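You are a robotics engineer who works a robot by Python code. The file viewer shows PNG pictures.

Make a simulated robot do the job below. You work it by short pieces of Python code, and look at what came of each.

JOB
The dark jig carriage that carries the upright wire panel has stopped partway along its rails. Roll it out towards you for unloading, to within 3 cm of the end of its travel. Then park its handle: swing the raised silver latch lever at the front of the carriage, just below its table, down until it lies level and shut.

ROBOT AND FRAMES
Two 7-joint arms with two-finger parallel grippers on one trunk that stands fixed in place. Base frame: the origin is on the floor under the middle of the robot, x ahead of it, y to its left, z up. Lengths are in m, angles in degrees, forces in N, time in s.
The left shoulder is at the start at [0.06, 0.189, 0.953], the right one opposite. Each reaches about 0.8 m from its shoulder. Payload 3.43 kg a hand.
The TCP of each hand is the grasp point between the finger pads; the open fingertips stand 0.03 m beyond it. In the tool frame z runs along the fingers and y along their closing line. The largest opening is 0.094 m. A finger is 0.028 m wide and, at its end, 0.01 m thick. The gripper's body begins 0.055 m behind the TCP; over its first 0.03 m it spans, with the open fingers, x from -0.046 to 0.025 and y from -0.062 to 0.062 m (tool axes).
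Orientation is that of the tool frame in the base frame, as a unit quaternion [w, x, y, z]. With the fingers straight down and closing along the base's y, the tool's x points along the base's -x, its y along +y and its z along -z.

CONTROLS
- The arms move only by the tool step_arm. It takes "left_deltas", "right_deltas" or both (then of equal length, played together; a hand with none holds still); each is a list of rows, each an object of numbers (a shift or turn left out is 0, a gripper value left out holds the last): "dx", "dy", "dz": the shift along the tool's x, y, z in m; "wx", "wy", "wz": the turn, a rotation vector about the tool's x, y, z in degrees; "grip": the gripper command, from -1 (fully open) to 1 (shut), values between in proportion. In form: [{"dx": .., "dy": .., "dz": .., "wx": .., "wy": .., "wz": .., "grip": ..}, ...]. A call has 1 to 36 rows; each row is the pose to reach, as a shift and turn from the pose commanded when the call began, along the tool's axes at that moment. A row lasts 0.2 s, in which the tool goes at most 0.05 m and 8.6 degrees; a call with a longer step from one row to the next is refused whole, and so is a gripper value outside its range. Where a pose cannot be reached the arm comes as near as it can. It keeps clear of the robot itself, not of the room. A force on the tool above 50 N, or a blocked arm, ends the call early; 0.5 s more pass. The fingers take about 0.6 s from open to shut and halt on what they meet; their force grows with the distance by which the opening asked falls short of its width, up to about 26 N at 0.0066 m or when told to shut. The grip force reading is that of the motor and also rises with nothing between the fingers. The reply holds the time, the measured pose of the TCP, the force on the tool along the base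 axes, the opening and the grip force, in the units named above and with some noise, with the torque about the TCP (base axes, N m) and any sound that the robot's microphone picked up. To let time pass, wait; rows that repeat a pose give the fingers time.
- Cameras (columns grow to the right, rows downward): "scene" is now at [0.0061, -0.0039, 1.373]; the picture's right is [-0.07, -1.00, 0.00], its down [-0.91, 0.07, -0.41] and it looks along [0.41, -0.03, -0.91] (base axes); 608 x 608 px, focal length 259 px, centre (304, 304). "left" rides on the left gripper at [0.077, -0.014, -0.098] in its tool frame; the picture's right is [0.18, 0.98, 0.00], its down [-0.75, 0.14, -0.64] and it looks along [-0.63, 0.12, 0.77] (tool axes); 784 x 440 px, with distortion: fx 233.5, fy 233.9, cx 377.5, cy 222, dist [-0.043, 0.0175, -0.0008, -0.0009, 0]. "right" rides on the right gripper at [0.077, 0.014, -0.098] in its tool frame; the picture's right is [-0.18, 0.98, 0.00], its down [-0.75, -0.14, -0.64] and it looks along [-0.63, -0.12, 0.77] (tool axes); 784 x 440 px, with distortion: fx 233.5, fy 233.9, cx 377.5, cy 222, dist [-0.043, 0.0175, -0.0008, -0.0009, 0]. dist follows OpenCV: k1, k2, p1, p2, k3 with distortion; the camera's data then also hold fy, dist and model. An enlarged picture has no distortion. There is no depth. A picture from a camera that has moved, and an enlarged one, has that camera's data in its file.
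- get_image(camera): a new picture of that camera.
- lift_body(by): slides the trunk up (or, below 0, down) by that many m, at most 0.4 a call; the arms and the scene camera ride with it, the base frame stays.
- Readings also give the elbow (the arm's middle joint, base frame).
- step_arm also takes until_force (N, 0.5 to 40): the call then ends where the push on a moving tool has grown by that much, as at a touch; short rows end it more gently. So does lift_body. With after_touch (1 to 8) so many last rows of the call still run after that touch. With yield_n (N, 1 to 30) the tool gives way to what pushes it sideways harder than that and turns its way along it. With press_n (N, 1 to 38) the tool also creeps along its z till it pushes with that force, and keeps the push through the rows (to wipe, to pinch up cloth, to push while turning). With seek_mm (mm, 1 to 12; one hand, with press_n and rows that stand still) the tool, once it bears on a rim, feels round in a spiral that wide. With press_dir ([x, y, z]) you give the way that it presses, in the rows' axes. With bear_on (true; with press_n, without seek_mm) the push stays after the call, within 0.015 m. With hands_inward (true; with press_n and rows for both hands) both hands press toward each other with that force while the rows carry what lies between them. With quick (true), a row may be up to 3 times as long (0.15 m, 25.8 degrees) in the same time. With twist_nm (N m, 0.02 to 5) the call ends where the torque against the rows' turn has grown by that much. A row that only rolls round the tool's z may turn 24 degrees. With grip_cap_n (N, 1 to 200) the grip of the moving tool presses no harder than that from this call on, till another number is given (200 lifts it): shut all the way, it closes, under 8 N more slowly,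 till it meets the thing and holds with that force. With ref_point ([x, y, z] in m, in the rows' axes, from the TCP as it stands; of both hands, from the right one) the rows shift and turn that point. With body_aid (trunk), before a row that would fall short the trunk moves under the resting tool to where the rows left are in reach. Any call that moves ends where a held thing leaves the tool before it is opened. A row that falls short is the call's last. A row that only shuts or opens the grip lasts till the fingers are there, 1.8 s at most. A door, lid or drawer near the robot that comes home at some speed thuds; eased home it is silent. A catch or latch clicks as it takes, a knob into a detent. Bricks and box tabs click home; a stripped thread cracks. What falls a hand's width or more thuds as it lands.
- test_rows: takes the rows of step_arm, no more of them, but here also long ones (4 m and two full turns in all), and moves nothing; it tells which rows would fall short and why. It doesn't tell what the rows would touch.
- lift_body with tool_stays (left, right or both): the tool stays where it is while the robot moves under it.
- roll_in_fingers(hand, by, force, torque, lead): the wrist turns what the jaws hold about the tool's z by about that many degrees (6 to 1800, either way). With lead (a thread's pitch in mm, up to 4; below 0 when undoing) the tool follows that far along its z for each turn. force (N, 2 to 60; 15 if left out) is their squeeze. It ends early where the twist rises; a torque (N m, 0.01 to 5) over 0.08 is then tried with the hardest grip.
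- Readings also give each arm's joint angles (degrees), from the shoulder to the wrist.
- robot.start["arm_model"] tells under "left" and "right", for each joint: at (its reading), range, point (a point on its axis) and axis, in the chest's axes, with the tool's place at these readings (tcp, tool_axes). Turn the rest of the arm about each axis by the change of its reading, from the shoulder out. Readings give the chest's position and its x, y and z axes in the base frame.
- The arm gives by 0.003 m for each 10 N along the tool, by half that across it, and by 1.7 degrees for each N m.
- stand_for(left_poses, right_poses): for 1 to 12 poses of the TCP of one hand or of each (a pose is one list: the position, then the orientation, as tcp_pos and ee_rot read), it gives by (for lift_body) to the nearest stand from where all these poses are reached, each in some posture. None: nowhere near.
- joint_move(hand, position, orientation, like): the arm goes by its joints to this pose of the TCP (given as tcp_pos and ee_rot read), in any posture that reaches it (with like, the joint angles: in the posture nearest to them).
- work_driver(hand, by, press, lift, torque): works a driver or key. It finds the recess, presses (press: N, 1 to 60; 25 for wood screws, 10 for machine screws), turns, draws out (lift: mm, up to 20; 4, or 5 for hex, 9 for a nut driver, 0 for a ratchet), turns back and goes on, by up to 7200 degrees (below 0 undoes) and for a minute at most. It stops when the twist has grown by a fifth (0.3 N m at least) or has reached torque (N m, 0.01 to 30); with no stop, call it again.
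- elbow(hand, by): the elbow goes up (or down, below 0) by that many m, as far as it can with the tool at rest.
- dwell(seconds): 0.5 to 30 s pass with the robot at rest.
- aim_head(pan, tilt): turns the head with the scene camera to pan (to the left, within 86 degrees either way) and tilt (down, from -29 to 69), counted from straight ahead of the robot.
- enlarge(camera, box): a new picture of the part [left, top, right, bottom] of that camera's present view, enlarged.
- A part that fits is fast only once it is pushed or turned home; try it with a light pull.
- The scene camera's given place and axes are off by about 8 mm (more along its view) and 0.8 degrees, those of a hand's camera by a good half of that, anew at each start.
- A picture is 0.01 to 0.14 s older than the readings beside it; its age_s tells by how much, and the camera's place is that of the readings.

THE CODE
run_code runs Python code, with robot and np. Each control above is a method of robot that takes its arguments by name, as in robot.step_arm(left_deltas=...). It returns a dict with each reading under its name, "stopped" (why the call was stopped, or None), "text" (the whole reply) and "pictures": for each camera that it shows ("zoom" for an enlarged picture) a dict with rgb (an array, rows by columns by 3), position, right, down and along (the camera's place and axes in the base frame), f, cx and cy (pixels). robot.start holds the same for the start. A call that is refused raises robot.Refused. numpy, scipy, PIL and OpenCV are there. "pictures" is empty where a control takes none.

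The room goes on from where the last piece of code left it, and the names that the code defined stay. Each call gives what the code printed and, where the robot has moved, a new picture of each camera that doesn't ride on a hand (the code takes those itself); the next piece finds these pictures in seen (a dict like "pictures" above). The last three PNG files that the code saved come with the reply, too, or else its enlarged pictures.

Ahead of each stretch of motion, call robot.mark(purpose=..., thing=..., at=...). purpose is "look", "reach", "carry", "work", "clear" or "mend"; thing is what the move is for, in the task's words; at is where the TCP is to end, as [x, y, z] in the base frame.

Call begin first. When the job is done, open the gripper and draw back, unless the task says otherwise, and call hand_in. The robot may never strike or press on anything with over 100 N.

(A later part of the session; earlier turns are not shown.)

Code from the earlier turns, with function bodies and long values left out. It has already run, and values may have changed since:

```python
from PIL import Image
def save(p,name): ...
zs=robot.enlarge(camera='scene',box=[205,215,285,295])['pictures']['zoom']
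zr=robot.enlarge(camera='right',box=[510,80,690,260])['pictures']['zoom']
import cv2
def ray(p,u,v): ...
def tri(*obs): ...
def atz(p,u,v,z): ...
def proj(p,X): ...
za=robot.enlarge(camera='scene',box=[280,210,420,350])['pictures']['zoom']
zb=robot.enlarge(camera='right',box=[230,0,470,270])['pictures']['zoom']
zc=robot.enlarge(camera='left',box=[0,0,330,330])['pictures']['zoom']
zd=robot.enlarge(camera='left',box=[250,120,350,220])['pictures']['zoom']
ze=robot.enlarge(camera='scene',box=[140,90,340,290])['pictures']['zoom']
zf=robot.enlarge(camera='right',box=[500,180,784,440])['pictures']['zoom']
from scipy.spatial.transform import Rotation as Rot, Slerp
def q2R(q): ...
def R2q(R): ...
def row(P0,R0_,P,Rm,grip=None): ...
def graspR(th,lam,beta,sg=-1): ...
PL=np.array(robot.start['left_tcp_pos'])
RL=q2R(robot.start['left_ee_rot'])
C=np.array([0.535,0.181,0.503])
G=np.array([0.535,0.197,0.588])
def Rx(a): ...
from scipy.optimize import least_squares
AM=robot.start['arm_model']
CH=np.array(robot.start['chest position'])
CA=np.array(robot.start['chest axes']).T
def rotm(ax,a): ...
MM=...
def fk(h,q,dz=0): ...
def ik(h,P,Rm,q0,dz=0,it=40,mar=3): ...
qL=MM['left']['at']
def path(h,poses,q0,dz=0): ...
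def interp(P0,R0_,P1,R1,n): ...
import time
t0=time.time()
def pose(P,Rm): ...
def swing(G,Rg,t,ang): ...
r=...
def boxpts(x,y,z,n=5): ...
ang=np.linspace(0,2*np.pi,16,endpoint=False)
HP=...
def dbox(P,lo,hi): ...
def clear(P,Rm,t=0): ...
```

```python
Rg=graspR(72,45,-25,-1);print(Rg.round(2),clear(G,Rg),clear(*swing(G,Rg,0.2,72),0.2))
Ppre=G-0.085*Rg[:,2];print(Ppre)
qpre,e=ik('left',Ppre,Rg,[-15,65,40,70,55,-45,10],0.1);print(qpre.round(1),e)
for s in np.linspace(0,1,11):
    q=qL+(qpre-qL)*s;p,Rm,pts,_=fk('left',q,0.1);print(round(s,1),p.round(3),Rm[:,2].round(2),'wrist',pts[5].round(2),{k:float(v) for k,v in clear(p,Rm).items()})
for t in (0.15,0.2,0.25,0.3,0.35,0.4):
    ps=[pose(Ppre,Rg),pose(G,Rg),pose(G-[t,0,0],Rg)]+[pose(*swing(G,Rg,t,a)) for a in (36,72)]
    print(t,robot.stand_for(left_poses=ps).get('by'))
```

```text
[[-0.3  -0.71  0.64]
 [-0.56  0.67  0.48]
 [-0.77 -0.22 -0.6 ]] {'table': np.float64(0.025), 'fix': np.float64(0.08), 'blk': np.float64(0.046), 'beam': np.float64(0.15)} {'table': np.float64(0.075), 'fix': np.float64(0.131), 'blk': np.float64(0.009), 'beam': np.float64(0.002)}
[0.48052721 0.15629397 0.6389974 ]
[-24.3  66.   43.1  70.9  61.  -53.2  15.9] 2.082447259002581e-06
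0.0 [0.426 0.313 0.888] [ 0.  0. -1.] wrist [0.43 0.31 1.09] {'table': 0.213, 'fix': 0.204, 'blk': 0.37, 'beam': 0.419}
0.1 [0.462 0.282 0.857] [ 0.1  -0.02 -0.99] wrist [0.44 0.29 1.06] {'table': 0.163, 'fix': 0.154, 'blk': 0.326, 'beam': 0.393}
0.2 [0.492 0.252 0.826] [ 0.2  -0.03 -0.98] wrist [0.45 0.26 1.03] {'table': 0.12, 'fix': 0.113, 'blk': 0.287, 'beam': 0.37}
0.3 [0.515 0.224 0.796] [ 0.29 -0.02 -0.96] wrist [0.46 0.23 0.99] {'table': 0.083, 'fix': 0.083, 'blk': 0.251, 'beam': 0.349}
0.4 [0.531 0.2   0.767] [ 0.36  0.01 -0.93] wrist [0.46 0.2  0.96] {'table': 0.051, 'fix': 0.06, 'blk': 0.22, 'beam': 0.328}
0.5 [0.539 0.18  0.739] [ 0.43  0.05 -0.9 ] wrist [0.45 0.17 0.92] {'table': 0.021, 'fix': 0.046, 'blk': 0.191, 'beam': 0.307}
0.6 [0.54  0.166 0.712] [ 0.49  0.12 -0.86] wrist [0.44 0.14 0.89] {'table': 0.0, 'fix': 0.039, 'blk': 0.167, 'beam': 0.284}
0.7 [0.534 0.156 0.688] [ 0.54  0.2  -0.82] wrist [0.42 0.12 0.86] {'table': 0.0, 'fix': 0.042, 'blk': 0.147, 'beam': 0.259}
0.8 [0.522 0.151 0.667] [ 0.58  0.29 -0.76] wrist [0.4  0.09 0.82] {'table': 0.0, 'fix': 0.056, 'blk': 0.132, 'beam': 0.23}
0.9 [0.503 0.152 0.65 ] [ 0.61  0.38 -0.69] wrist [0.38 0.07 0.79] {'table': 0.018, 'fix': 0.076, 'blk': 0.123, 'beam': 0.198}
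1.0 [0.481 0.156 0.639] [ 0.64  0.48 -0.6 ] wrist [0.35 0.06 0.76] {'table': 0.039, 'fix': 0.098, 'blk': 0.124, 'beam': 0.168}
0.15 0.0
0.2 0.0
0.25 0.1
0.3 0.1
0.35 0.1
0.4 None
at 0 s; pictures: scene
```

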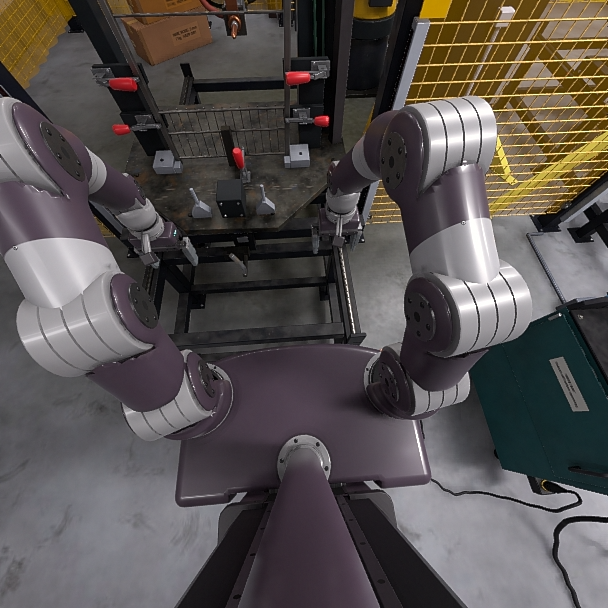

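```python
qpre,e=ik('left',Ppre,Rg,[-20,45,45,90,55,-50,15],0.0);print(qpre.round(1),e)
def sm(t): return t*t*(3-2*t)
N=16;ap=[]
for t in np.linspace(0,1,N+1)[1:]:
    s=0.5*t+0.5*sm(t)
    q=qL+(qpre-qL)*s
    s5=np.clip((s-0.15)/0.85,0,1);q[4]=qL[4]+(qpre[4]-qL[4])*s5
    _,Rm,_,_=fk('left',q)
    Rm=Rot.from_matrix(Rm).as_matrix()
    ap.append((PL+(Ppre-PL)*s,Rm))
ap[-1]=(Ppre,Rg)
o=path('left',ap,qL)
pr=(PL,RL)
for (P,Rm),(q,e) in zip(ap,o):
    print(P.round(3),q.round(0),round(e,4),round(np.degrees(Rot.from_matrix(pr[1].T@Rm).magnitude()),1),float(clear(P,Rm)['table']));pr=(P,Rm)
rows=[row(PL,RL,P,Rm) for P,Rm in ap]+[row(PL,RL,G,Rg)]+[row(PL,RL,G-[t,0,0],Rg) for t in np.arange(0.03,0.37,0.03)]
print(robot.test_rows(left_deltas=rows)['text'])
```

```text
[-24.3  46.   43.1  88.8  62.4 -52.2  13.6] 1.1311550464655326e-05
[0.43  0.307 0.782] [ 18.  24.  20. 101.   0.  33. -18.] 0.0 2.2 0.146
[0.433 0.3   0.775] [ 17.  23.  22. 103.   0.  28. -18.] 0.0 2.6 0.14
[0.436 0.291 0.767] [ 15.  22.  24. 104.   1.  22. -18.] 0.0 3.1 0.133
[0.439 0.281 0.757] [ 15.  21.  26. 106.   8.  16. -21.] 0.0001 4.9 0.126
[0.443 0.27  0.747] [ 14.  20.  30. 106.  21.  10. -29.] 0.0001 5.9 0.115
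[0.446 0.259 0.736] [ 12.  13.  45.  99.  39.   7. -40.] 0.0001 6.2 0.104
[0.45  0.247 0.725] [ 10.   4.  63.  88.  51.   4. -45.] 0.0 6.4 0.093
[0.454 0.235 0.713] [  7.  -4.  78.  79.  58.   1. -44.] 0.0001 6.5 0.082
[0.458 0.222 0.702] [  3.  -9.  90.  70.  63.  -3. -41.] 0.0 6.4 0.073
[0.462 0.21  0.69 ] [ -1.  -7.  92.  68.  52. -11. -21.] 0.0001 6.3 0.064
[0.466 0.199 0.679] [ -6.  -2.  91.  68.  53. -19. -13.] 0.0001 6.1 0.056
[0.47  0.188 0.669] [-11.   3.  91.  65.  58. -26. -10.] 0.0 5.7 0.05
[0.473 0.178 0.66 ] [-15.   9.  90.  61.  63. -32.  -8.] 0.0 5.3 0.045
[0.476 0.169 0.651] [-19.  14.  89.  58.  68. -38.  -7.] 0.0 4.7 0.042
[0.479 0.162 0.644] [-22.  20.  88.  54.  72. -43.  -6.] 0.0 4.0 0.04
[0.481 0.156 0.639] [-24.  24.  86.  51.  75. -46.  -6.] 0.0 3.2 0.039
left hand would fall short: row 25, 26, 27, 28, 29 (row 25: the arm would meet the robot's body; short by 0.021 m and 0.0 degrees; the last pose is in reach with the trunk moved by 0.05 m; with body_aid the robot looks for a place from which the rows are in reach)
at 0 s; pictures: scene
```

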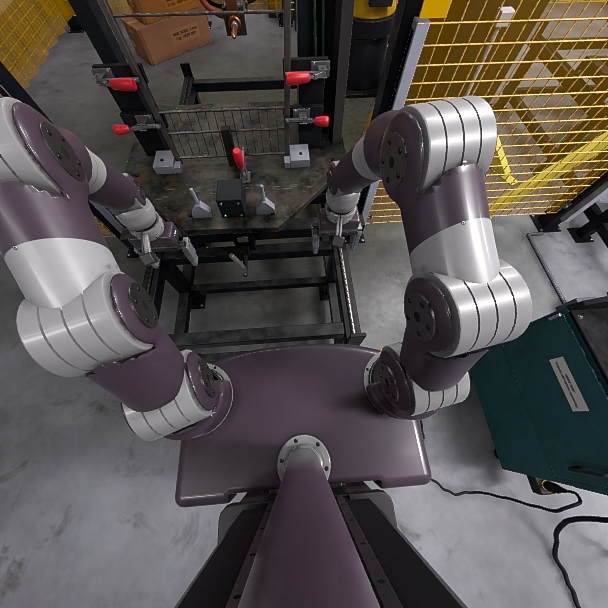

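```python
N=14;ap=[];qs=[]
for t in np.linspace(0,1,N+1)[1:]:
    s=0.5*t+0.5*sm(t)
    qn=qL+(qpre-qL)*s
    s5=np.clip((s-0.25)/0.75,0,1);qn[4]=qL[4]+(qpre[4]-qL[4])*s5
    Pt=PL+(Ppre-PL)*s+(1-s)*(fk('left',qL)[0]-PL)
    f=lambda x:np.r_[1000*(fk('left',np.r_[x,qn[4:]])[0]-Pt),0.02*(x-qn[:4])]
    x=least_squares(f,qn[:4]).x;q=np.r_[x,qn[4:]];qs.append(q)
    ap.append((PL+(Ppre-PL)*s,Rot.from_matrix(fk('left',q)[1]).as_matrix()))
ap[-1]=(Ppre,Rg)
o=path('left',ap,qL)
pr=(PL,RL)
for (P,Rm),(q,e),q2 in zip(ap,o,qs):
    print(P.round(3),Rm[:,2].round(2),q.round(0),q2.round(0),round(np.degrees(Rot.from_matrix(pr[1].T@Rm).magnitude()),1),float(clear(P,Rm)['table']));pr=(P,Rm)
rows=[row(PL,RL,P,Rm) for P,Rm in ap]+[row(PL,RL,G,Rg)]+[row(PL,RL,G-[t,0,0],Rg) for t in np.arange(0.03,0.37,0.03)]
print(robot.test_rows(left_deltas=rows)['text'])
```

```text
[0.431 0.306 0.781] [ 0.03  0.01 -1.  ] [ 18.  24.  20. 101.   0.  33. -17.] [ 18.  23.  21. 102.   0.  33. -17.] 2.2 0.145
[0.433 0.297 0.773] [ 0.08  0.02 -1.  ] [ 16.  23.  22. 103.   0.  28. -15.] [ 16.  23.  22. 103.   0.  28. -16.] 2.6 0.138
[0.437 0.287 0.763] [ 0.13  0.03 -0.99] [ 15.  23.  24. 104.   0.  22. -13.] [ 15.  22.  24. 105.   0.  22. -13.] 3.1 0.13
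[0.441 0.275 0.751] [ 0.19  0.04 -0.98] [ 13.  22.  26. 106.   0.  15. -11.] [ 13.  22.  26. 106.   0.  15. -11.] 3.5 0.122
[0.445 0.262 0.739] [ 0.25  0.04 -0.97] [ 11.  22.  28. 107.   6.   8.  -8.] [ 11.  22.  28. 108.   6.   8.  -8.] 8.2 0.107
[0.45  0.249 0.726] [ 0.31  0.05 -0.95] [  9.  23.  30. 108.   9.   0.  -1.] [  9.  23.  30. 108.  13.   0.  -5.] 8.5 0.093
[0.454 0.235 0.713] [ 0.37  0.08 -0.93] [  5.  28.  27. 112.  18.  -9.   0.] [  5.  24.  33. 108.  21.  -8.  -3.] 8.0 0.081
[0.459 0.221 0.7  ] [ 0.42  0.13 -0.9 ] [  1.  30.  28. 112.  26. -17.   3.] [  1.  26.  35. 108.  28. -16.   0.] 7.3 0.07
[0.464 0.207 0.687] [ 0.47  0.2  -0.86] [ -4.  33.  29. 111.  33. -25.   6.] [ -4.  28.  37. 106.  35. -23.   3.] 6.9 0.06
[0.468 0.194 0.675] [ 0.51  0.27 -0.82] [ -9.  37.  30. 109.  40. -32.   8.] [ -9.  31.  39. 103.  42. -31.   6.] 6.5 0.053
[0.472 0.182 0.664] [ 0.55  0.33 -0.76] [-14.  41.  31. 106.  46. -39.  11.] [-14.  35.  41. 100.  49. -37.   8.] 6.2 0.047
[0.475 0.172 0.654] [ 0.59  0.39 -0.71] [-18.  45.  32. 103.  52. -45.  13.] [-18.  39.  42.  96.  54. -43.  10.] 5.9 0.043
[0.478 0.163 0.645] [ 0.62  0.44 -0.65] [-22.  49.  32. 100.  57. -50.  15.] [-22.  43.  43.  92.  59. -48.  12.] 5.2 0.041
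[0.481 0.156 0.639] [ 0.64  0.48 -0.6 ] [-24.  52.  32.  97.  61. -53.  17.] [-24.  46.  43.  89.  62. -52.  14.] 4.2 0.039
left hand would fall short: row 23, 24, 25, 26, 27 (row 23: the arm would meet the robot's body; short by 0.009 m and 0.0 degrees; the last pose is in reach with the trunk moved by 0.05 m; with body_aid the robot looks for a place from which the rows are in reach)
at 0 s; pictures: scene
```

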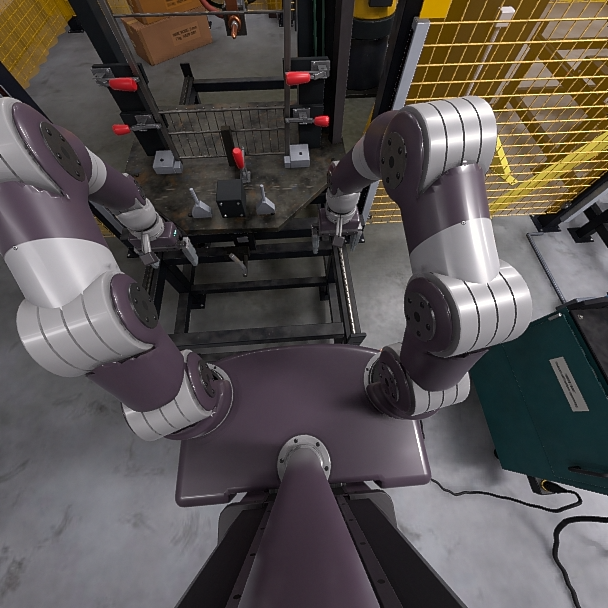

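```python
robot.mark(purpose='reach',thing='silver latch lever',at=[float(x) for x in Ppre])
rows=[row(PL,RL,P,Rm,grip=(-1+0.62*min(1,(i+1)/8))) for i,(P,Rm) in enumerate(ap)]
r=robot.step_arm(left_deltas=rows);print(r['text'])
cmdP,cmdR=Ppre.copy(),Rg.copy()
L1=robot.get_image(camera='left')['pictures']['left'];save(L1,'l.png')
R1=robot.get_image(camera='right')['pictures']['right'];save(R1,'r.png')
print(proj(L1,G),proj(L1,C))
```

```text
clock: 3.8
left_tcp_pos: [0.4799, 0.1562, 0.6374]
left_ee_rot: [0.439, -0.398, 0.802, 0.082]
left_wrist_force: [-0.6, 0.2, 0.2]
left_torque: [-0.04, 0.01, 0.03]
left_width: 0.0648
left_finger_force: 0.2
left_joint angles: [-24.4, 49.9, 35.4, 95.1, 61.1, -53.2, 16.3]
left_elbow: [0.3154, 0.0733, 1.0342]
right_tcp_pos: [0.4458, -0.1227, 0.7851]
right_ee_rot: [-0.001, 0.0, 1.0, 0.0]
right_wrist_force: [0.1, 0.0, 0.0]
right_torque: [0.01, -0.01, -0.01]
right_width: 0.0941
right_finger_force: 0.1
right_joint angles: [-9.9, 17.4, 33.2, 90.1, -0.1, 39.3, 9.9]
right_elbow: [0.2483, -0.1576, 1.1789]
left joints allow a turn about the tool's z of: [190.0, -180.0]
trunk travel left (down, up): [-0.525, 0.465]
chest position: [0.0013, -0.001, 0.9521]
chest axes: [[1.0, 0.0, -0.0018], [0.0, 1.0, 0.0003], [0.0018, -0.0003, 1.0]]
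head pan, tilt: [-4.1, 65.8]
[374.00249451 151.09813182] [400.98120249  40.11958863]
at 4 s; pictures: scene, l.png, r.png
```

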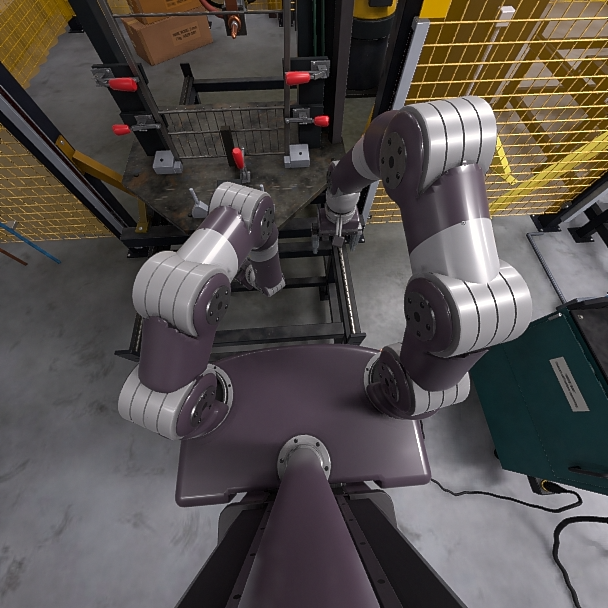

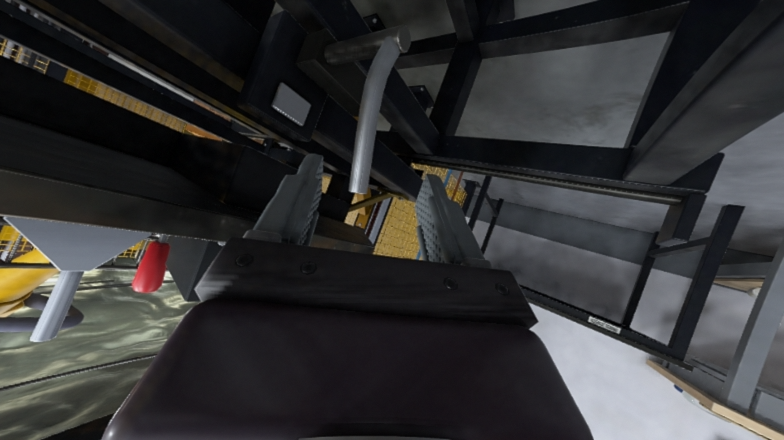

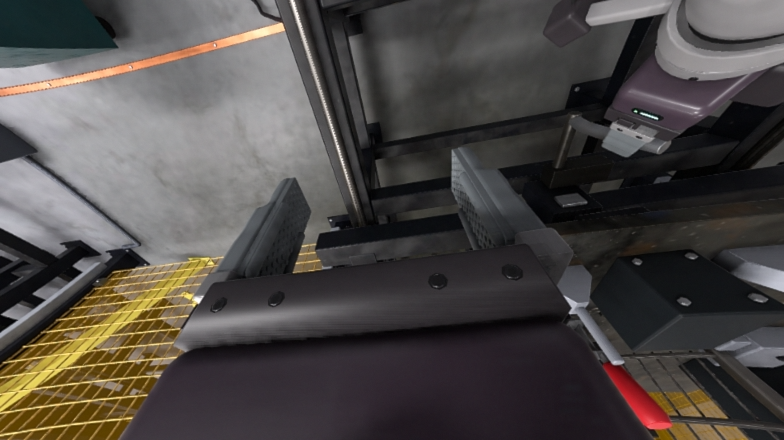

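```python
zl=robot.enlarge(camera='left',box=[260,10,470,220])['pictures']['zoom']
im=np.clip((zl['rgb']/255.)**0.6*255,0,255).astype('uint8');Image.fromarray(cv2.resize(im,None,fx=2,fy=2,interpolation=cv2.INTER_CUBIC)).save('z1.png')
im=np.clip((L1['rgb']/255.)**0.5*255,0,255).astype('uint8');Image.fromarray(cv2.resize(im,None,fx=1.6,fy=1.6,interpolation=cv2.INTER_CUBIC)).save('z2.png')
print({k:v for k,v in zl.items() if k!='rgb'})
```

```text
{'position': array([0.4034, 0.0579, 0.6417]), 'right': array([-0.7528,  0.5553, -0.3535]), 'down': array([-0.2825,  0.2125,  0.9354]), 'along': array([ 0.5945,  0.8041, -0.0031]), 'f': 481.9, 'cx': 417.8, 'cy': 447.4, 'age_s': 0.043}
at 4 s; pictures: z1.png, z2.png
```

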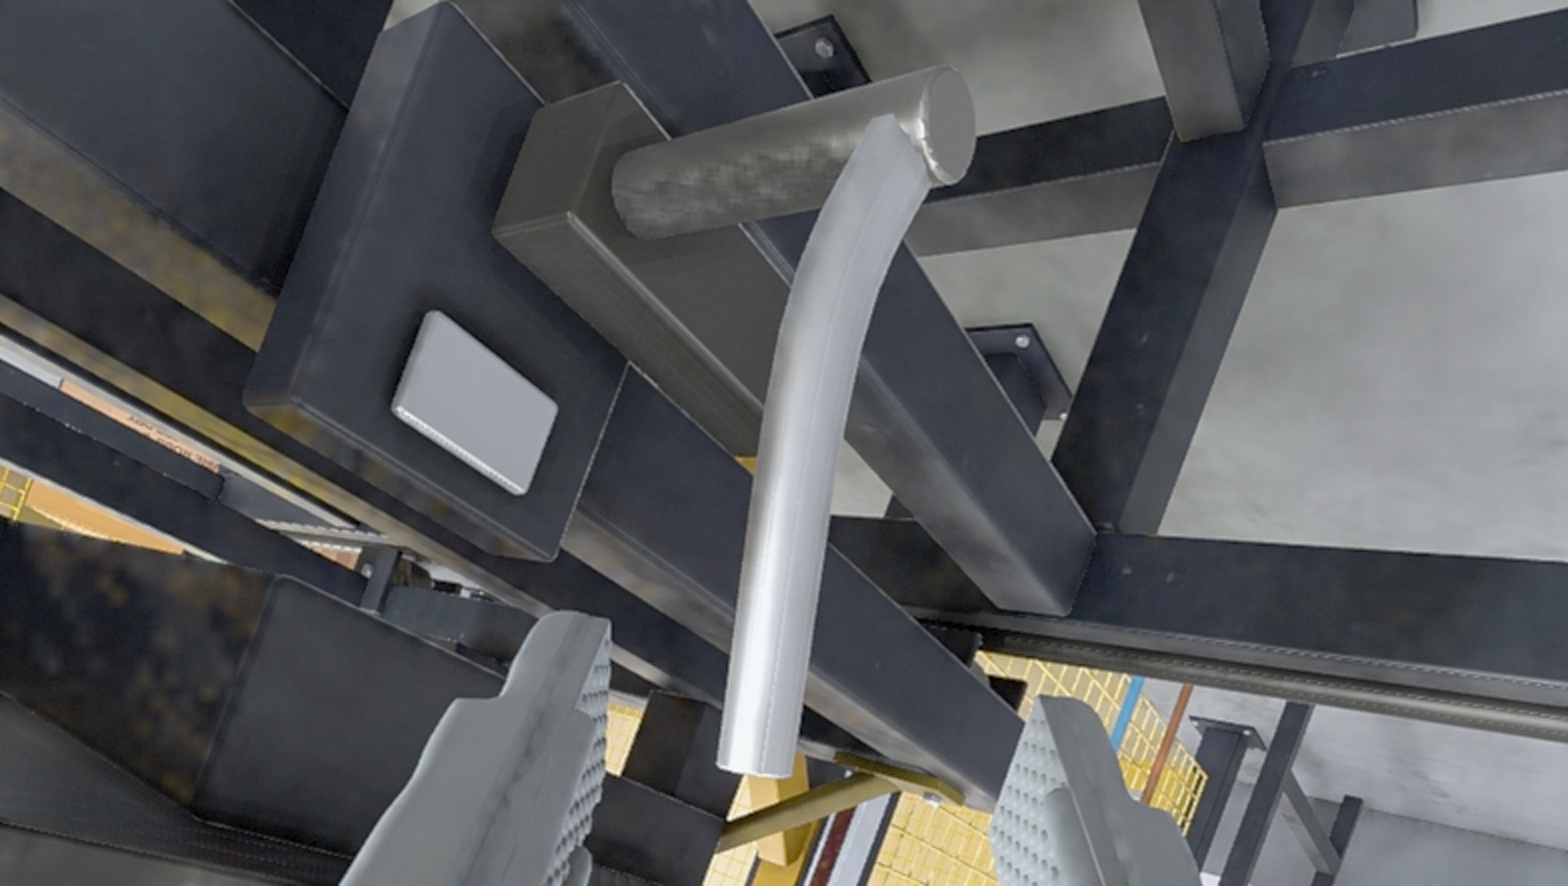

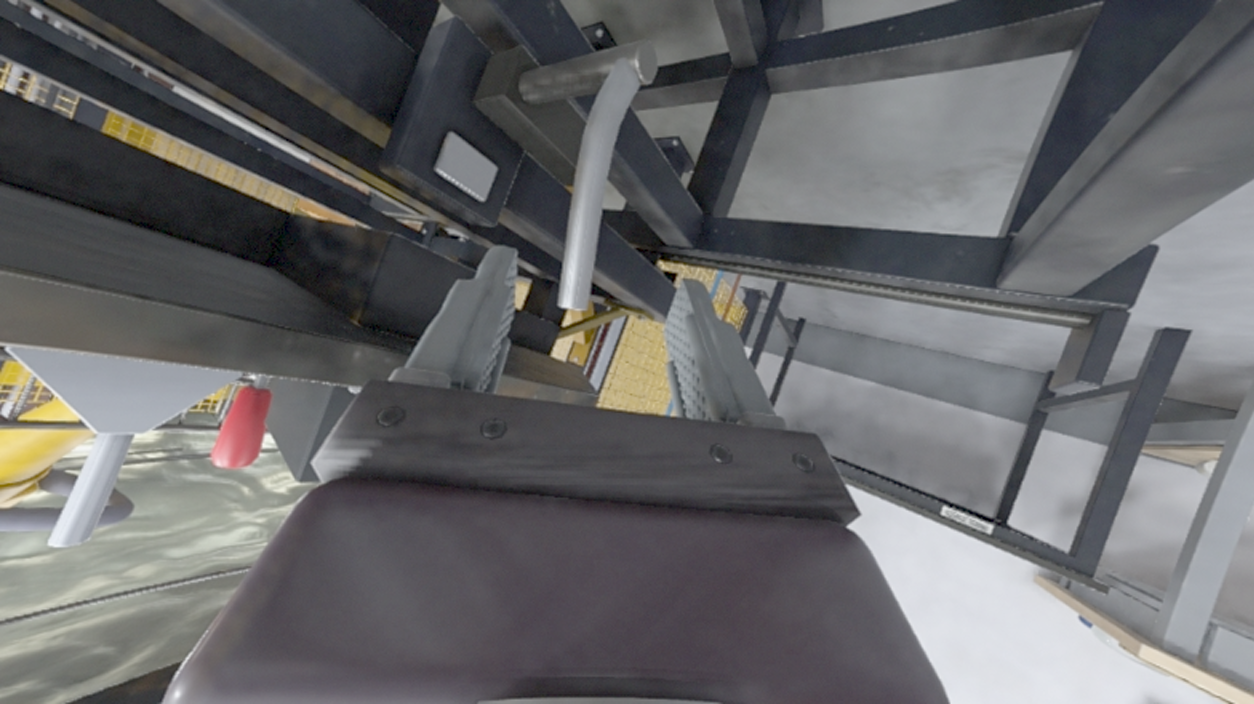

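```python
obs={'shaft':[(zl,'L',475.5,63),(zr,'R',334,82),(zs,'S',304,461),(zd,'L',343,109)],
'tip':[(zl,'L',378,385),(zr,'R',553,164),(zs,'S',199,306)],
'pTR':[(zl,'L',196.5,205.5),(zr,'R',303,309),(zs,'S',321,169)],
'pTL':[(zl,'L',261,247.5),(zr,'R',364,300),(zs,'S',243,173)],
'pBR':[(zl,'L',216,155.5),(zr,'R',279,287),(zs,'S',331,204)],
'pBL':[(zl,'L',279,202.5),(zr,'R',339,279),(zs,'S',254,208)],
'bTR':[(zl,'L',285,107.5),(zr,'R',282,226),(zs,'S',338,289)],
'bBR':[(zl,'L',311,41.5),(zr,'R',254,208),(zs,'S',340,327)],
'bTL':[(zd,'L',543,358),(zr,'R',433,201),(zs,'S',138,300)],
'bBL':[(zd,'L',547,316),(zr,'R',400,182),(zs,'S',154,338)],
'beam':[(zb,'R',343,382),(zc,'L',83,246)],'beam2':[(zb,'R',337,408),(zc,'L',41,266)],
'tab':[(zs,'S',553,95),(zc,'L',179,315)],
'b1':[(ze,'S',246,347),(zf,'R',739,196)],'b2':[(ze,'S',309,380),(zf,'R',557,138)],'cb':[(za,'S',272,488),(zb,'R',350,17)]}
names=list(obs);X0=np.array([tri(*[(o[0],o[2],o[3]) for o in obs[n]])[0] for n in names])
def adj(p,e):
    A=np.column_stack([p['right'],p['down'],p['along']]);A2=A@Rot.from_rotvec(e[3:]).as_matrix()
    q=dict(p);q['position']=p['position']+A@e[:3];q['right'],q['down'],q['along']=A2.T;return q
sig={'S':np.r_[.005,.005,.008,[np.radians(.5)]*3],'L':np.r_[[.003]*3,[np.radians(.3)]*3],'R':np.r_[[.003]*3,[np.radians(.3)]*3]}
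def res(x):
    E=dict(zip('SLR',x[:18].reshape(3,6)));X=x[18:].reshape(-1,3);out=[E[k]/sig[k] for k in 'SLR']
    for n,P in zip(names,X):
        for p,k,u,v in obs[n]: out.append((proj(adj(p,E[k]),P)-[u,v])/(p['f']/300))
    return np.concatenate(out)
s=least_squares(res,np.r_[np.zeros(18),X0.ravel()],loss='soft_l1');E=dict(zip('SLR',s.x[:18].reshape(3,6)));XX=dict(zip(names,s.x[18:].reshape(-1,3)))
for n,x0 in zip(names,X0):print(n,XX[n].round(4),x0)
print({k:np.r_[v[:3]*1000,np.degrees(v[3:])].round(1) for k,v in E.items()},np.abs(res(s.x)[18:]).max())
zl_,zr_,zs_=adj(zl,E['L']),adj(zr,E['R']),adj(zs,E['S'])
def atx(p,u,v,x):
    o,d=ray(p,u,v);return (o+d*(x-o[0])/d[0]).round(4)
xl=XX['tip'][0]
for u,v in [(756,770),(770,650),(788,500),(815,350),(850,240),(893,160)]:print('L',atx(zl_,u/2,v/2,xl))
for u,v in [(553,164),(480,146),(420,132),(370,119),(340,104)]:print('R',atx(zr_,u,v,xl))
for u,v in [(199,306),(240,345),(280,383),(300,410),(303,440)]:print('S',atx(zs_,u,v,xl))
print('dia',40/481.9*((XX['tip']-zl['position'])@zl['along']))
```

```text
shaft [0.5272 0.1823 0.4988] [0.5274 0.1806 0.503 ]
tip [0.5373 0.2059 0.6216] [0.5405 0.2068 0.6212]
pTR [0.6562 0.1635 0.5663] [0.6587 0.1642 0.5665]
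pTL [0.6565 0.2029 0.5656] [0.6597 0.2038 0.5655]
pBR [0.6557 0.1633 0.5394] [0.658  0.1639 0.5398]
pBL [0.6572 0.204  0.5378] [0.6596 0.2045 0.5383]
bTR [0.6194 0.1685 0.5148] [0.619  0.1658 0.5186]
bBR [0.6237 0.171  0.4784] [0.6243 0.1702 0.4802]
bTL [0.6196 0.268  0.5138] [0.6189 0.2658 0.5166]
bBL [0.617  0.2658 0.4848] [0.6158 0.264  0.4881]
beam [ 0.6995 -0.3023  0.4924] [ 0.698  -0.3042  0.4918]
beam2 [ 0.6984 -0.2995  0.5449] [ 0.6972 -0.3015  0.5438]
tab [0.5835 0.0381 0.6955] [0.584  0.0392 0.6981]
b1 [0.6301 0.2062 0.7607] [0.6385 0.2127 0.7567]
b2 [0.6298 0.1536 0.7102] [0.639  0.1591 0.7045]
cb [ 0.3351 -0.1777  0.4285] [ 0.334  -0.1769  0.4414]
{'S': array([-0.1,  1.5,  7.4, -0.1,  0.1, -0. ]), 'L': array([ 4.2,  1. , -5.3,  0. ,  0.3, -0. ]), 'R': array([ 1. ,  2.8, -0.2,  0. ,  0.2,  0.1])} 1.1476735907459779
L [0.5373 0.2055 0.6215]
L [0.5373 0.1968 0.5982]
L [0.5373 0.1869 0.5712]
L [0.5373 0.1797 0.5448]
L [0.5373 0.1782 0.5237]
L [0.5373 0.1811 0.5049]
R [0.5373 0.2064 0.6212]
R [0.5373 0.1972 0.5928]
R [0.5373 0.1878 0.5665]
R [0.5373 0.1799 0.5397]
R [0.5373 0.1812 0.5113]
S [0.5373 0.2058 0.6228]
S [0.5373 0.195  0.5902]
S [0.5373 0.1838 0.5563]
S [0.5373 0.1794 0.5312]
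S [0.5373 0.1837 0.503 ]
dia 0.016490387509619463
at 4 s; pictures: none, as the robot has not moved
```

```python
Pm=np.array(r['left_tcp_pos']);Rm_=q2R(r['left_ee_rot'])
for p in (zl,zl_):
    print([ (2*proj(p,Pm+Rm_@np.array([0.008,y,0.03]))).round(0) for y in (-0.0324,0.0324)], atx(p,385,325,0.537))
C=np.array([0.537,0.182,0.499]);G=np.array([0.537,0.1945,0.590])
Rg=graspR(71,45,-25,-1);print(clear(G,Rg))
robot.mark(purpose='reach',thing='silver latch lever',at=[float(x) for x in G])
ps=interp(cmdP,cmdR,G,Rg,100);rows=[row(cmdP,cmdR,*ps[int(round(100*s))-1]) for s in (0.1,0.28,0.5,0.72,0.88,0.97,1.0)]
r=robot.step_arm(left_deltas=rows);print(r['text']);cmdP,cmdR=G.copy(),Rg.copy()
L2=robot.get_image(camera='left')['pictures']['left'];save(L2,'l.png')
print(proj(L2,G))
```

```text
[array([614., 655.]), array([1045.,  727.])] [0.537  0.1905 0.6014]
[array([589., 657.]), array([1007.,  727.])] [0.537  0.1965 0.5983]
{'table': np.float64(0.023), 'fix': np.float64(0.078), 'blk': np.float64(0.048), 'beam': np.float64(0.154)}
clock: 5.7
left_tcp_pos: [0.5357, 0.1952, 0.5904]
left_ee_rot: [0.437, -0.398, 0.803, 0.074]
left_wrist_force: [0.0, 0.1, -0.5]
left_torque: [0.01, 0.02, -0.01]
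left_width: 0.0648
left_finger_force: 0.1
left_joint angles: [-14.6, 62.1, 31.7, 81.2, 53.8, -49.6, 11.8]
left_elbow: [0.3462, 0.1154, 0.9833]
right_tcp_pos: [0.4458, -0.1226, 0.7851]
right_ee_rot: [-0.001, 0.0, 1.0, 0.0]
right_wrist_force: [-0.1, -0.3, 0.0]
right_torque: [-0.01, 0.02, -0.01]
right_width: 0.0941
right_finger_force: 0.1
right_joint angles: [-9.9, 17.4, 33.2, 90.2, -0.1, 39.3, 9.9]
right_elbow: [0.249, -0.157, 1.1789]
left joints allow a turn about the tool's z of: [180.0, -190.0]
trunk travel left (down, up): [-0.525, 0.465]
chest position: [0.0015, -0.0008, 0.9521]
chest axes: [[1.0, 0.0, -0.002], [0.0, 1.0, 0.0001], [0.002, -0.0001, 1.0]]
head pan, tilt: [-4.1, 65.8]
[375.76459398 215.72947578]
at 6 s; pictures: scene, l.png
```

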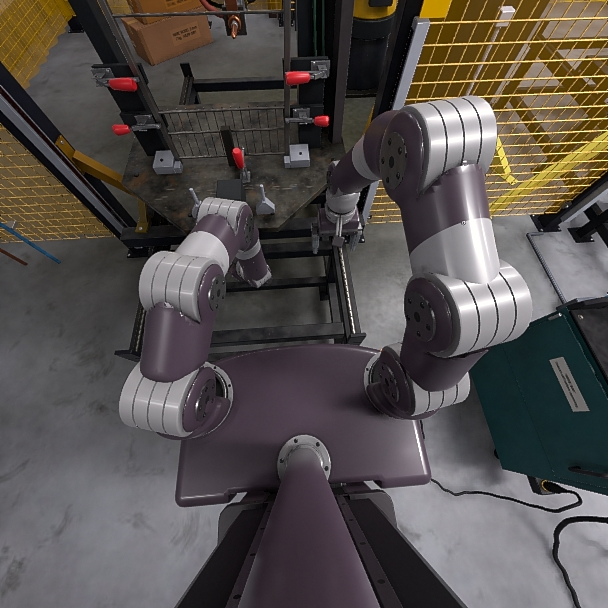

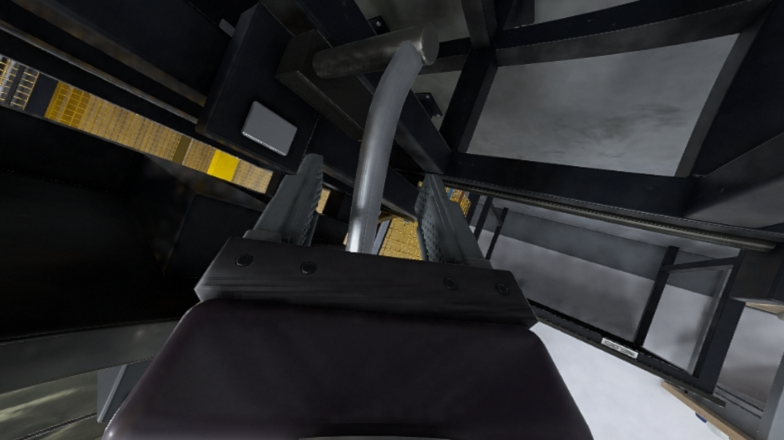

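```python
zl2=robot.enlarge(camera='left',box=[260,10,480,270])['pictures']['zoom']
im=np.clip((zl2['rgb']/255.)**0.6*255,0,255).astype('uint8');im=cv2.resize(im,None,fx=2,fy=2,interpolation=cv2.INTER_CUBIC)
Pm=np.array(r['left_tcp_pos']);Rm_=q2R(r['left_ee_rot'])
for X in [Pm,Pm+Rm_@[0,0.0324,0],Pm-Rm_@[0,0.0324,0]]:
    u=2*proj(zl2,X);cv2.circle(im,(int(u[0]),int(u[1])),5,(255,0,0),-1);print(u)
Image.fromarray(im).save('z1.png')
```

```text
[810.12596462 709.25916119]
[1001.73685976  737.37332946]
[606.2676059  679.34798001]
at 6 s; pictures: z1.png
```

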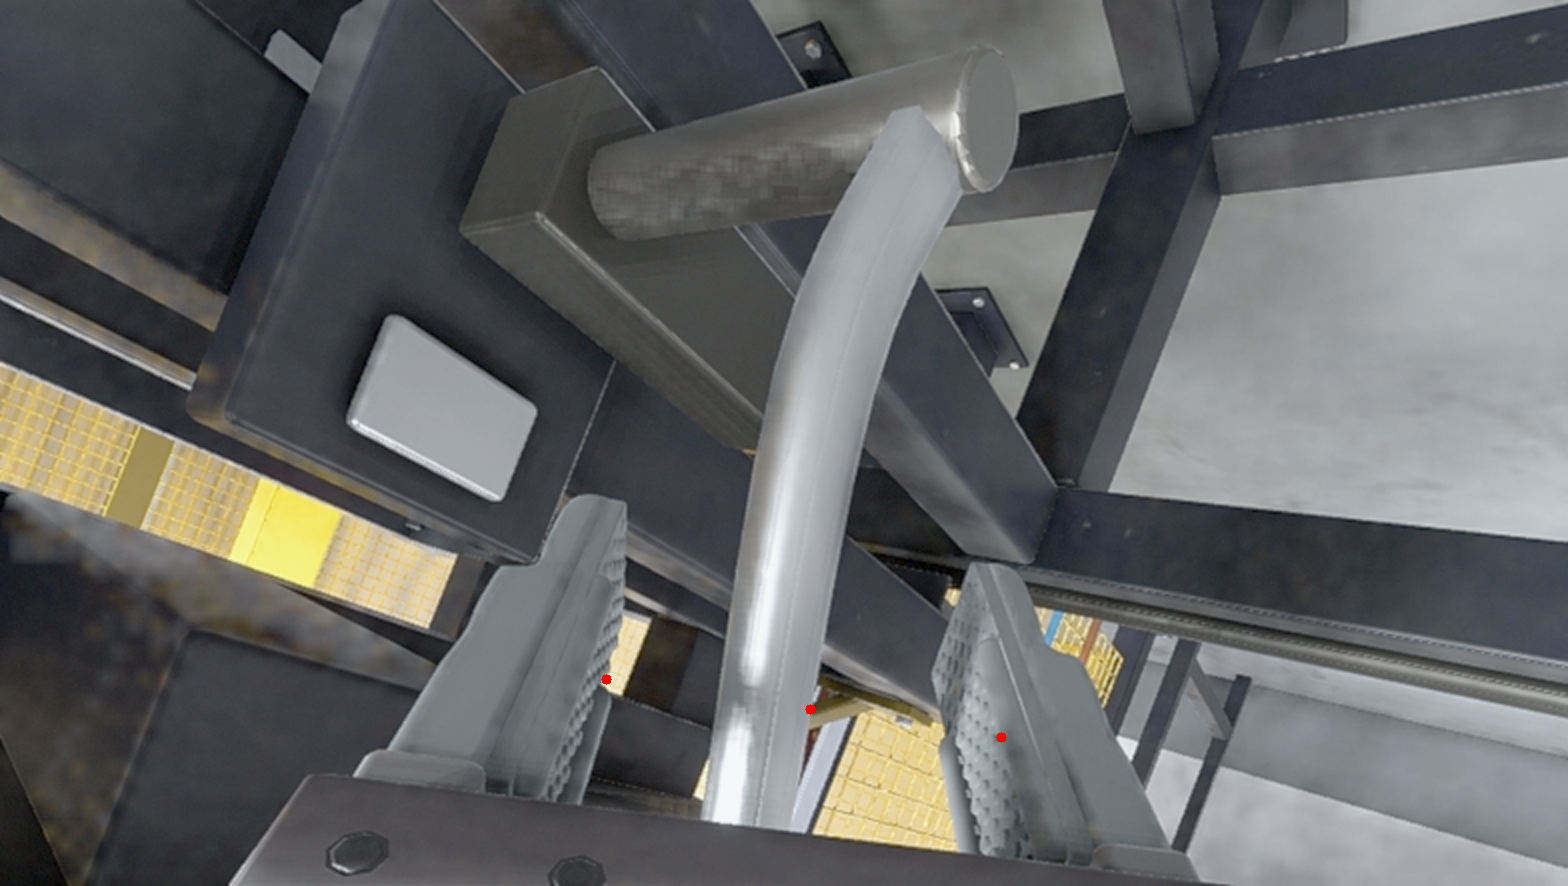

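```python
G2=G-0.0025*Rg[:,1]
robot.mark(purpose='reach',thing='silver latch lever',at=[float(x) for x in G2])
r=robot.step_arm(left_deltas=[row(cmdP,cmdR,G2,Rg,0.2),row(cmdP,cmdR,G2,Rg,1)]);print(r['text']);cmdP=G2.copy()
L3=robot.get_image(camera='left')['pictures']['left'];save(L3,'l.png')
rows=[row(cmdP,cmdR,cmdP-[t,0,0],Rg) for t in np.arange(0.02,0.41,0.02)]
print(robot.test_rows(left_deltas=rows)['text'])
```

```text
clock: 6.3
left_tcp_pos: [0.5388, 0.1928, 0.5892]
left_ee_rot: [0.437, -0.398, 0.803, 0.074]
left_wrist_force: [1.5, -1.2, 0.2]
left_torque: [0.0, -0.06, -0.06]
left_width: 0.02
left_finger_force: 26.2
left_joint angles: [-14.9, 62.4, 31.3, 80.9, 54.3, -49.3, 11.3]
left_elbow: [0.348, 0.1162, 0.9814]
right_tcp_pos: [0.4457, -0.1228, 0.7852]
right_ee_rot: [-0.001, 0.0, 1.0, 0.0]
right_wrist_force: [-0.1, -0.3, 0.7]
right_torque: [-0.02, -0.01, 0.01]
right_width: 0.0941
right_finger_force: 0.0
right_joint angles: [-9.9, 17.4, 33.2, 90.2, -0.1, 39.3, 9.9]
right_elbow: [0.249, -0.157, 1.1789]
left joints allow a turn about the tool's z of: [180.0, -190.0]
trunk travel left (down, up): [-0.525, 0.465]
chest position: [0.0015, -0.0009, 0.9521]
chest axes: [[1.0, -0.0001, -0.002], [0.0001, 1.0, 0.0003], [0.002, -0.0003, 1.0]]
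head pan, tilt: [-4.1, 65.8]
left hand would fall short: row 12, 13, 14, 15, 16, 17, 18, 19, 20 (row 12: the arm would meet the robot's body; short by 0.009 m and 0.0 degrees; the last pose is in reach with the trunk moved by 0.1 m; with body_aid the robot looks for a place from which the rows are in reach)
at 6 s; pictures: scene, l.png
```

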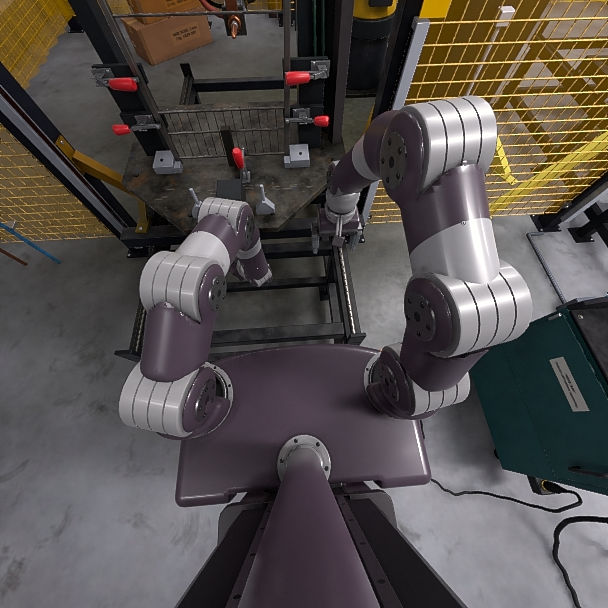

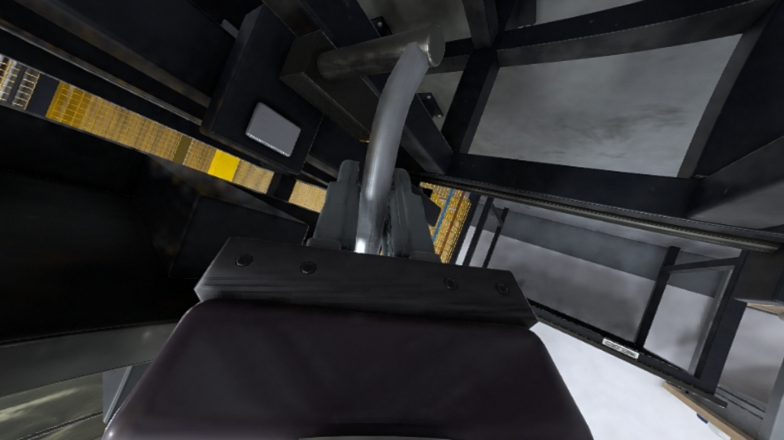

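```python
S1=seen['scene'];Pgrip=np.array(r['left_tcp_pos'])
robot.mark(purpose='work',thing='jig carriage, rolled out by its lever',at=[float(x) for x in cmdP-[0.21,0,0]])
rows=[row(cmdP,cmdR,cmdP-[t,0,0],Rg) for t in np.linspace(0.01,0.21,21)]
r=robot.step_arm(left_deltas=rows,until_force=28);print(r['stopped']);print(r['text'])
L4=robot.get_image(camera='left')['pictures']['left'];save(L4,'l.png')
R4=robot.get_image(camera='right')['pictures']['right'];save(R4,'r.png')
```

```text
None
clock: 15.2
left_tcp_pos: [0.3272, 0.192, 0.5905]
left_ee_rot: [0.438, -0.399, 0.802, 0.073]
left_wrist_force: [3.9, -2.3, 0.7]
left_torque: [-0.04, -0.11, 0.06]
left_width: 0.02
left_finger_force: 26.5
left_joint angles: [-34.3, 54.6, 53.0, 103.0, 54.3, -67.4, 48.3]
left_elbow: [0.2843, 0.0362, 0.9679]
right_tcp_pos: [0.4458, -0.1231, 0.7849]
right_ee_rot: [-0.001, 0.0, 1.0, 0.0]
right_wrist_force: [-0.4, -0.2, -0.1]
right_torque: [0.0, 0.01, -0.02]
right_width: 0.0941
right_finger_force: 0.0
right_joint angles: [-9.8, 17.6, 33.3, 90.1, -0.1, 38.9, 9.9]
right_elbow: [0.2517, -0.1542, 1.1796]
left joints allow a turn about the tool's z of: [230.0, -140.0]
trunk travel left (down, up): [-0.525, 0.465]
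chest position: [0.0011, -0.0007, 0.954]
chest axes: [[1.0, 0.0001, -0.0019], [-0.0001, 1.0, 0.0004], [0.0019, -0.0004, 1.0]]
head pan, tilt: [-4.1, 65.8]
at 15 s; pictures: scene, l.png, r.png
```

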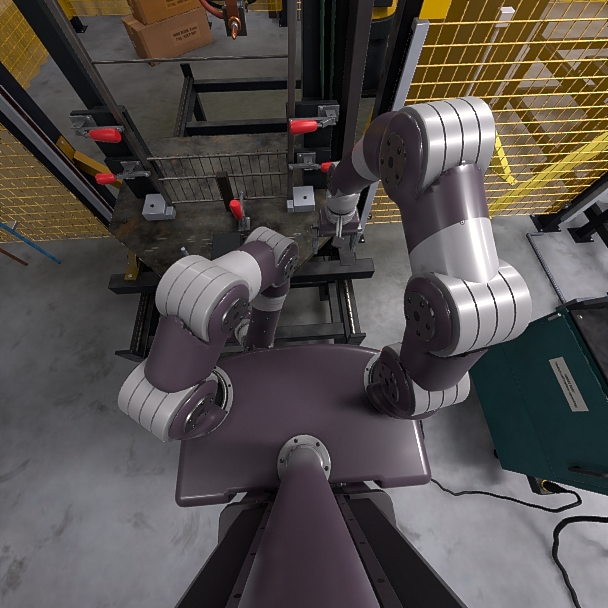

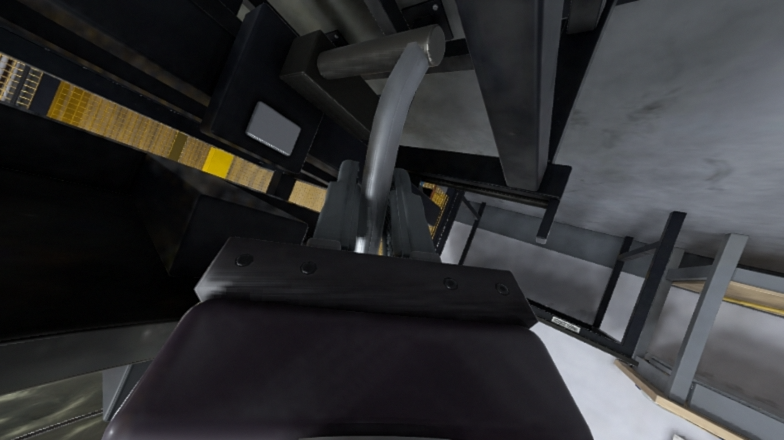

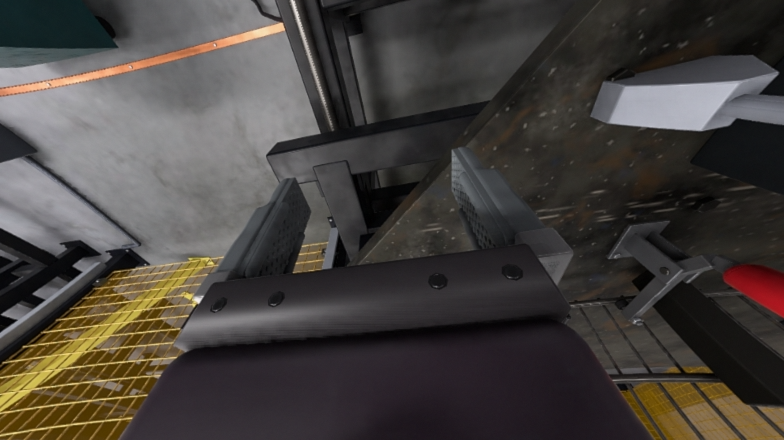

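```python
cmdP=cmdP-[0.21,0,0]
def gam(p,name,g=0.55,k=1.5):
    im=np.clip((p['rgb']/255.)**g*255,0,255).astype('uint8');Image.fromarray(cv2.resize(im,None,fx=k,fy=k,interpolation=cv2.INTER_CUBIC)).save(name)
ya=robot.enlarge(camera='left',box=[380,100,600,270])['pictures']['zoom'];gam(ya,'z1.png')
yb=robot.enlarge(camera='scene',box=[290,240,400,350])['pictures']['zoom'];gam(yb,'z2.png')
yc=robot.enlarge(camera='scene',box=[90,255,200,365])['pictures']['zoom'];gam(yc,'z3.png')
```

```text
at 15 s; pictures: z1.png, z2.png, z3.png
```

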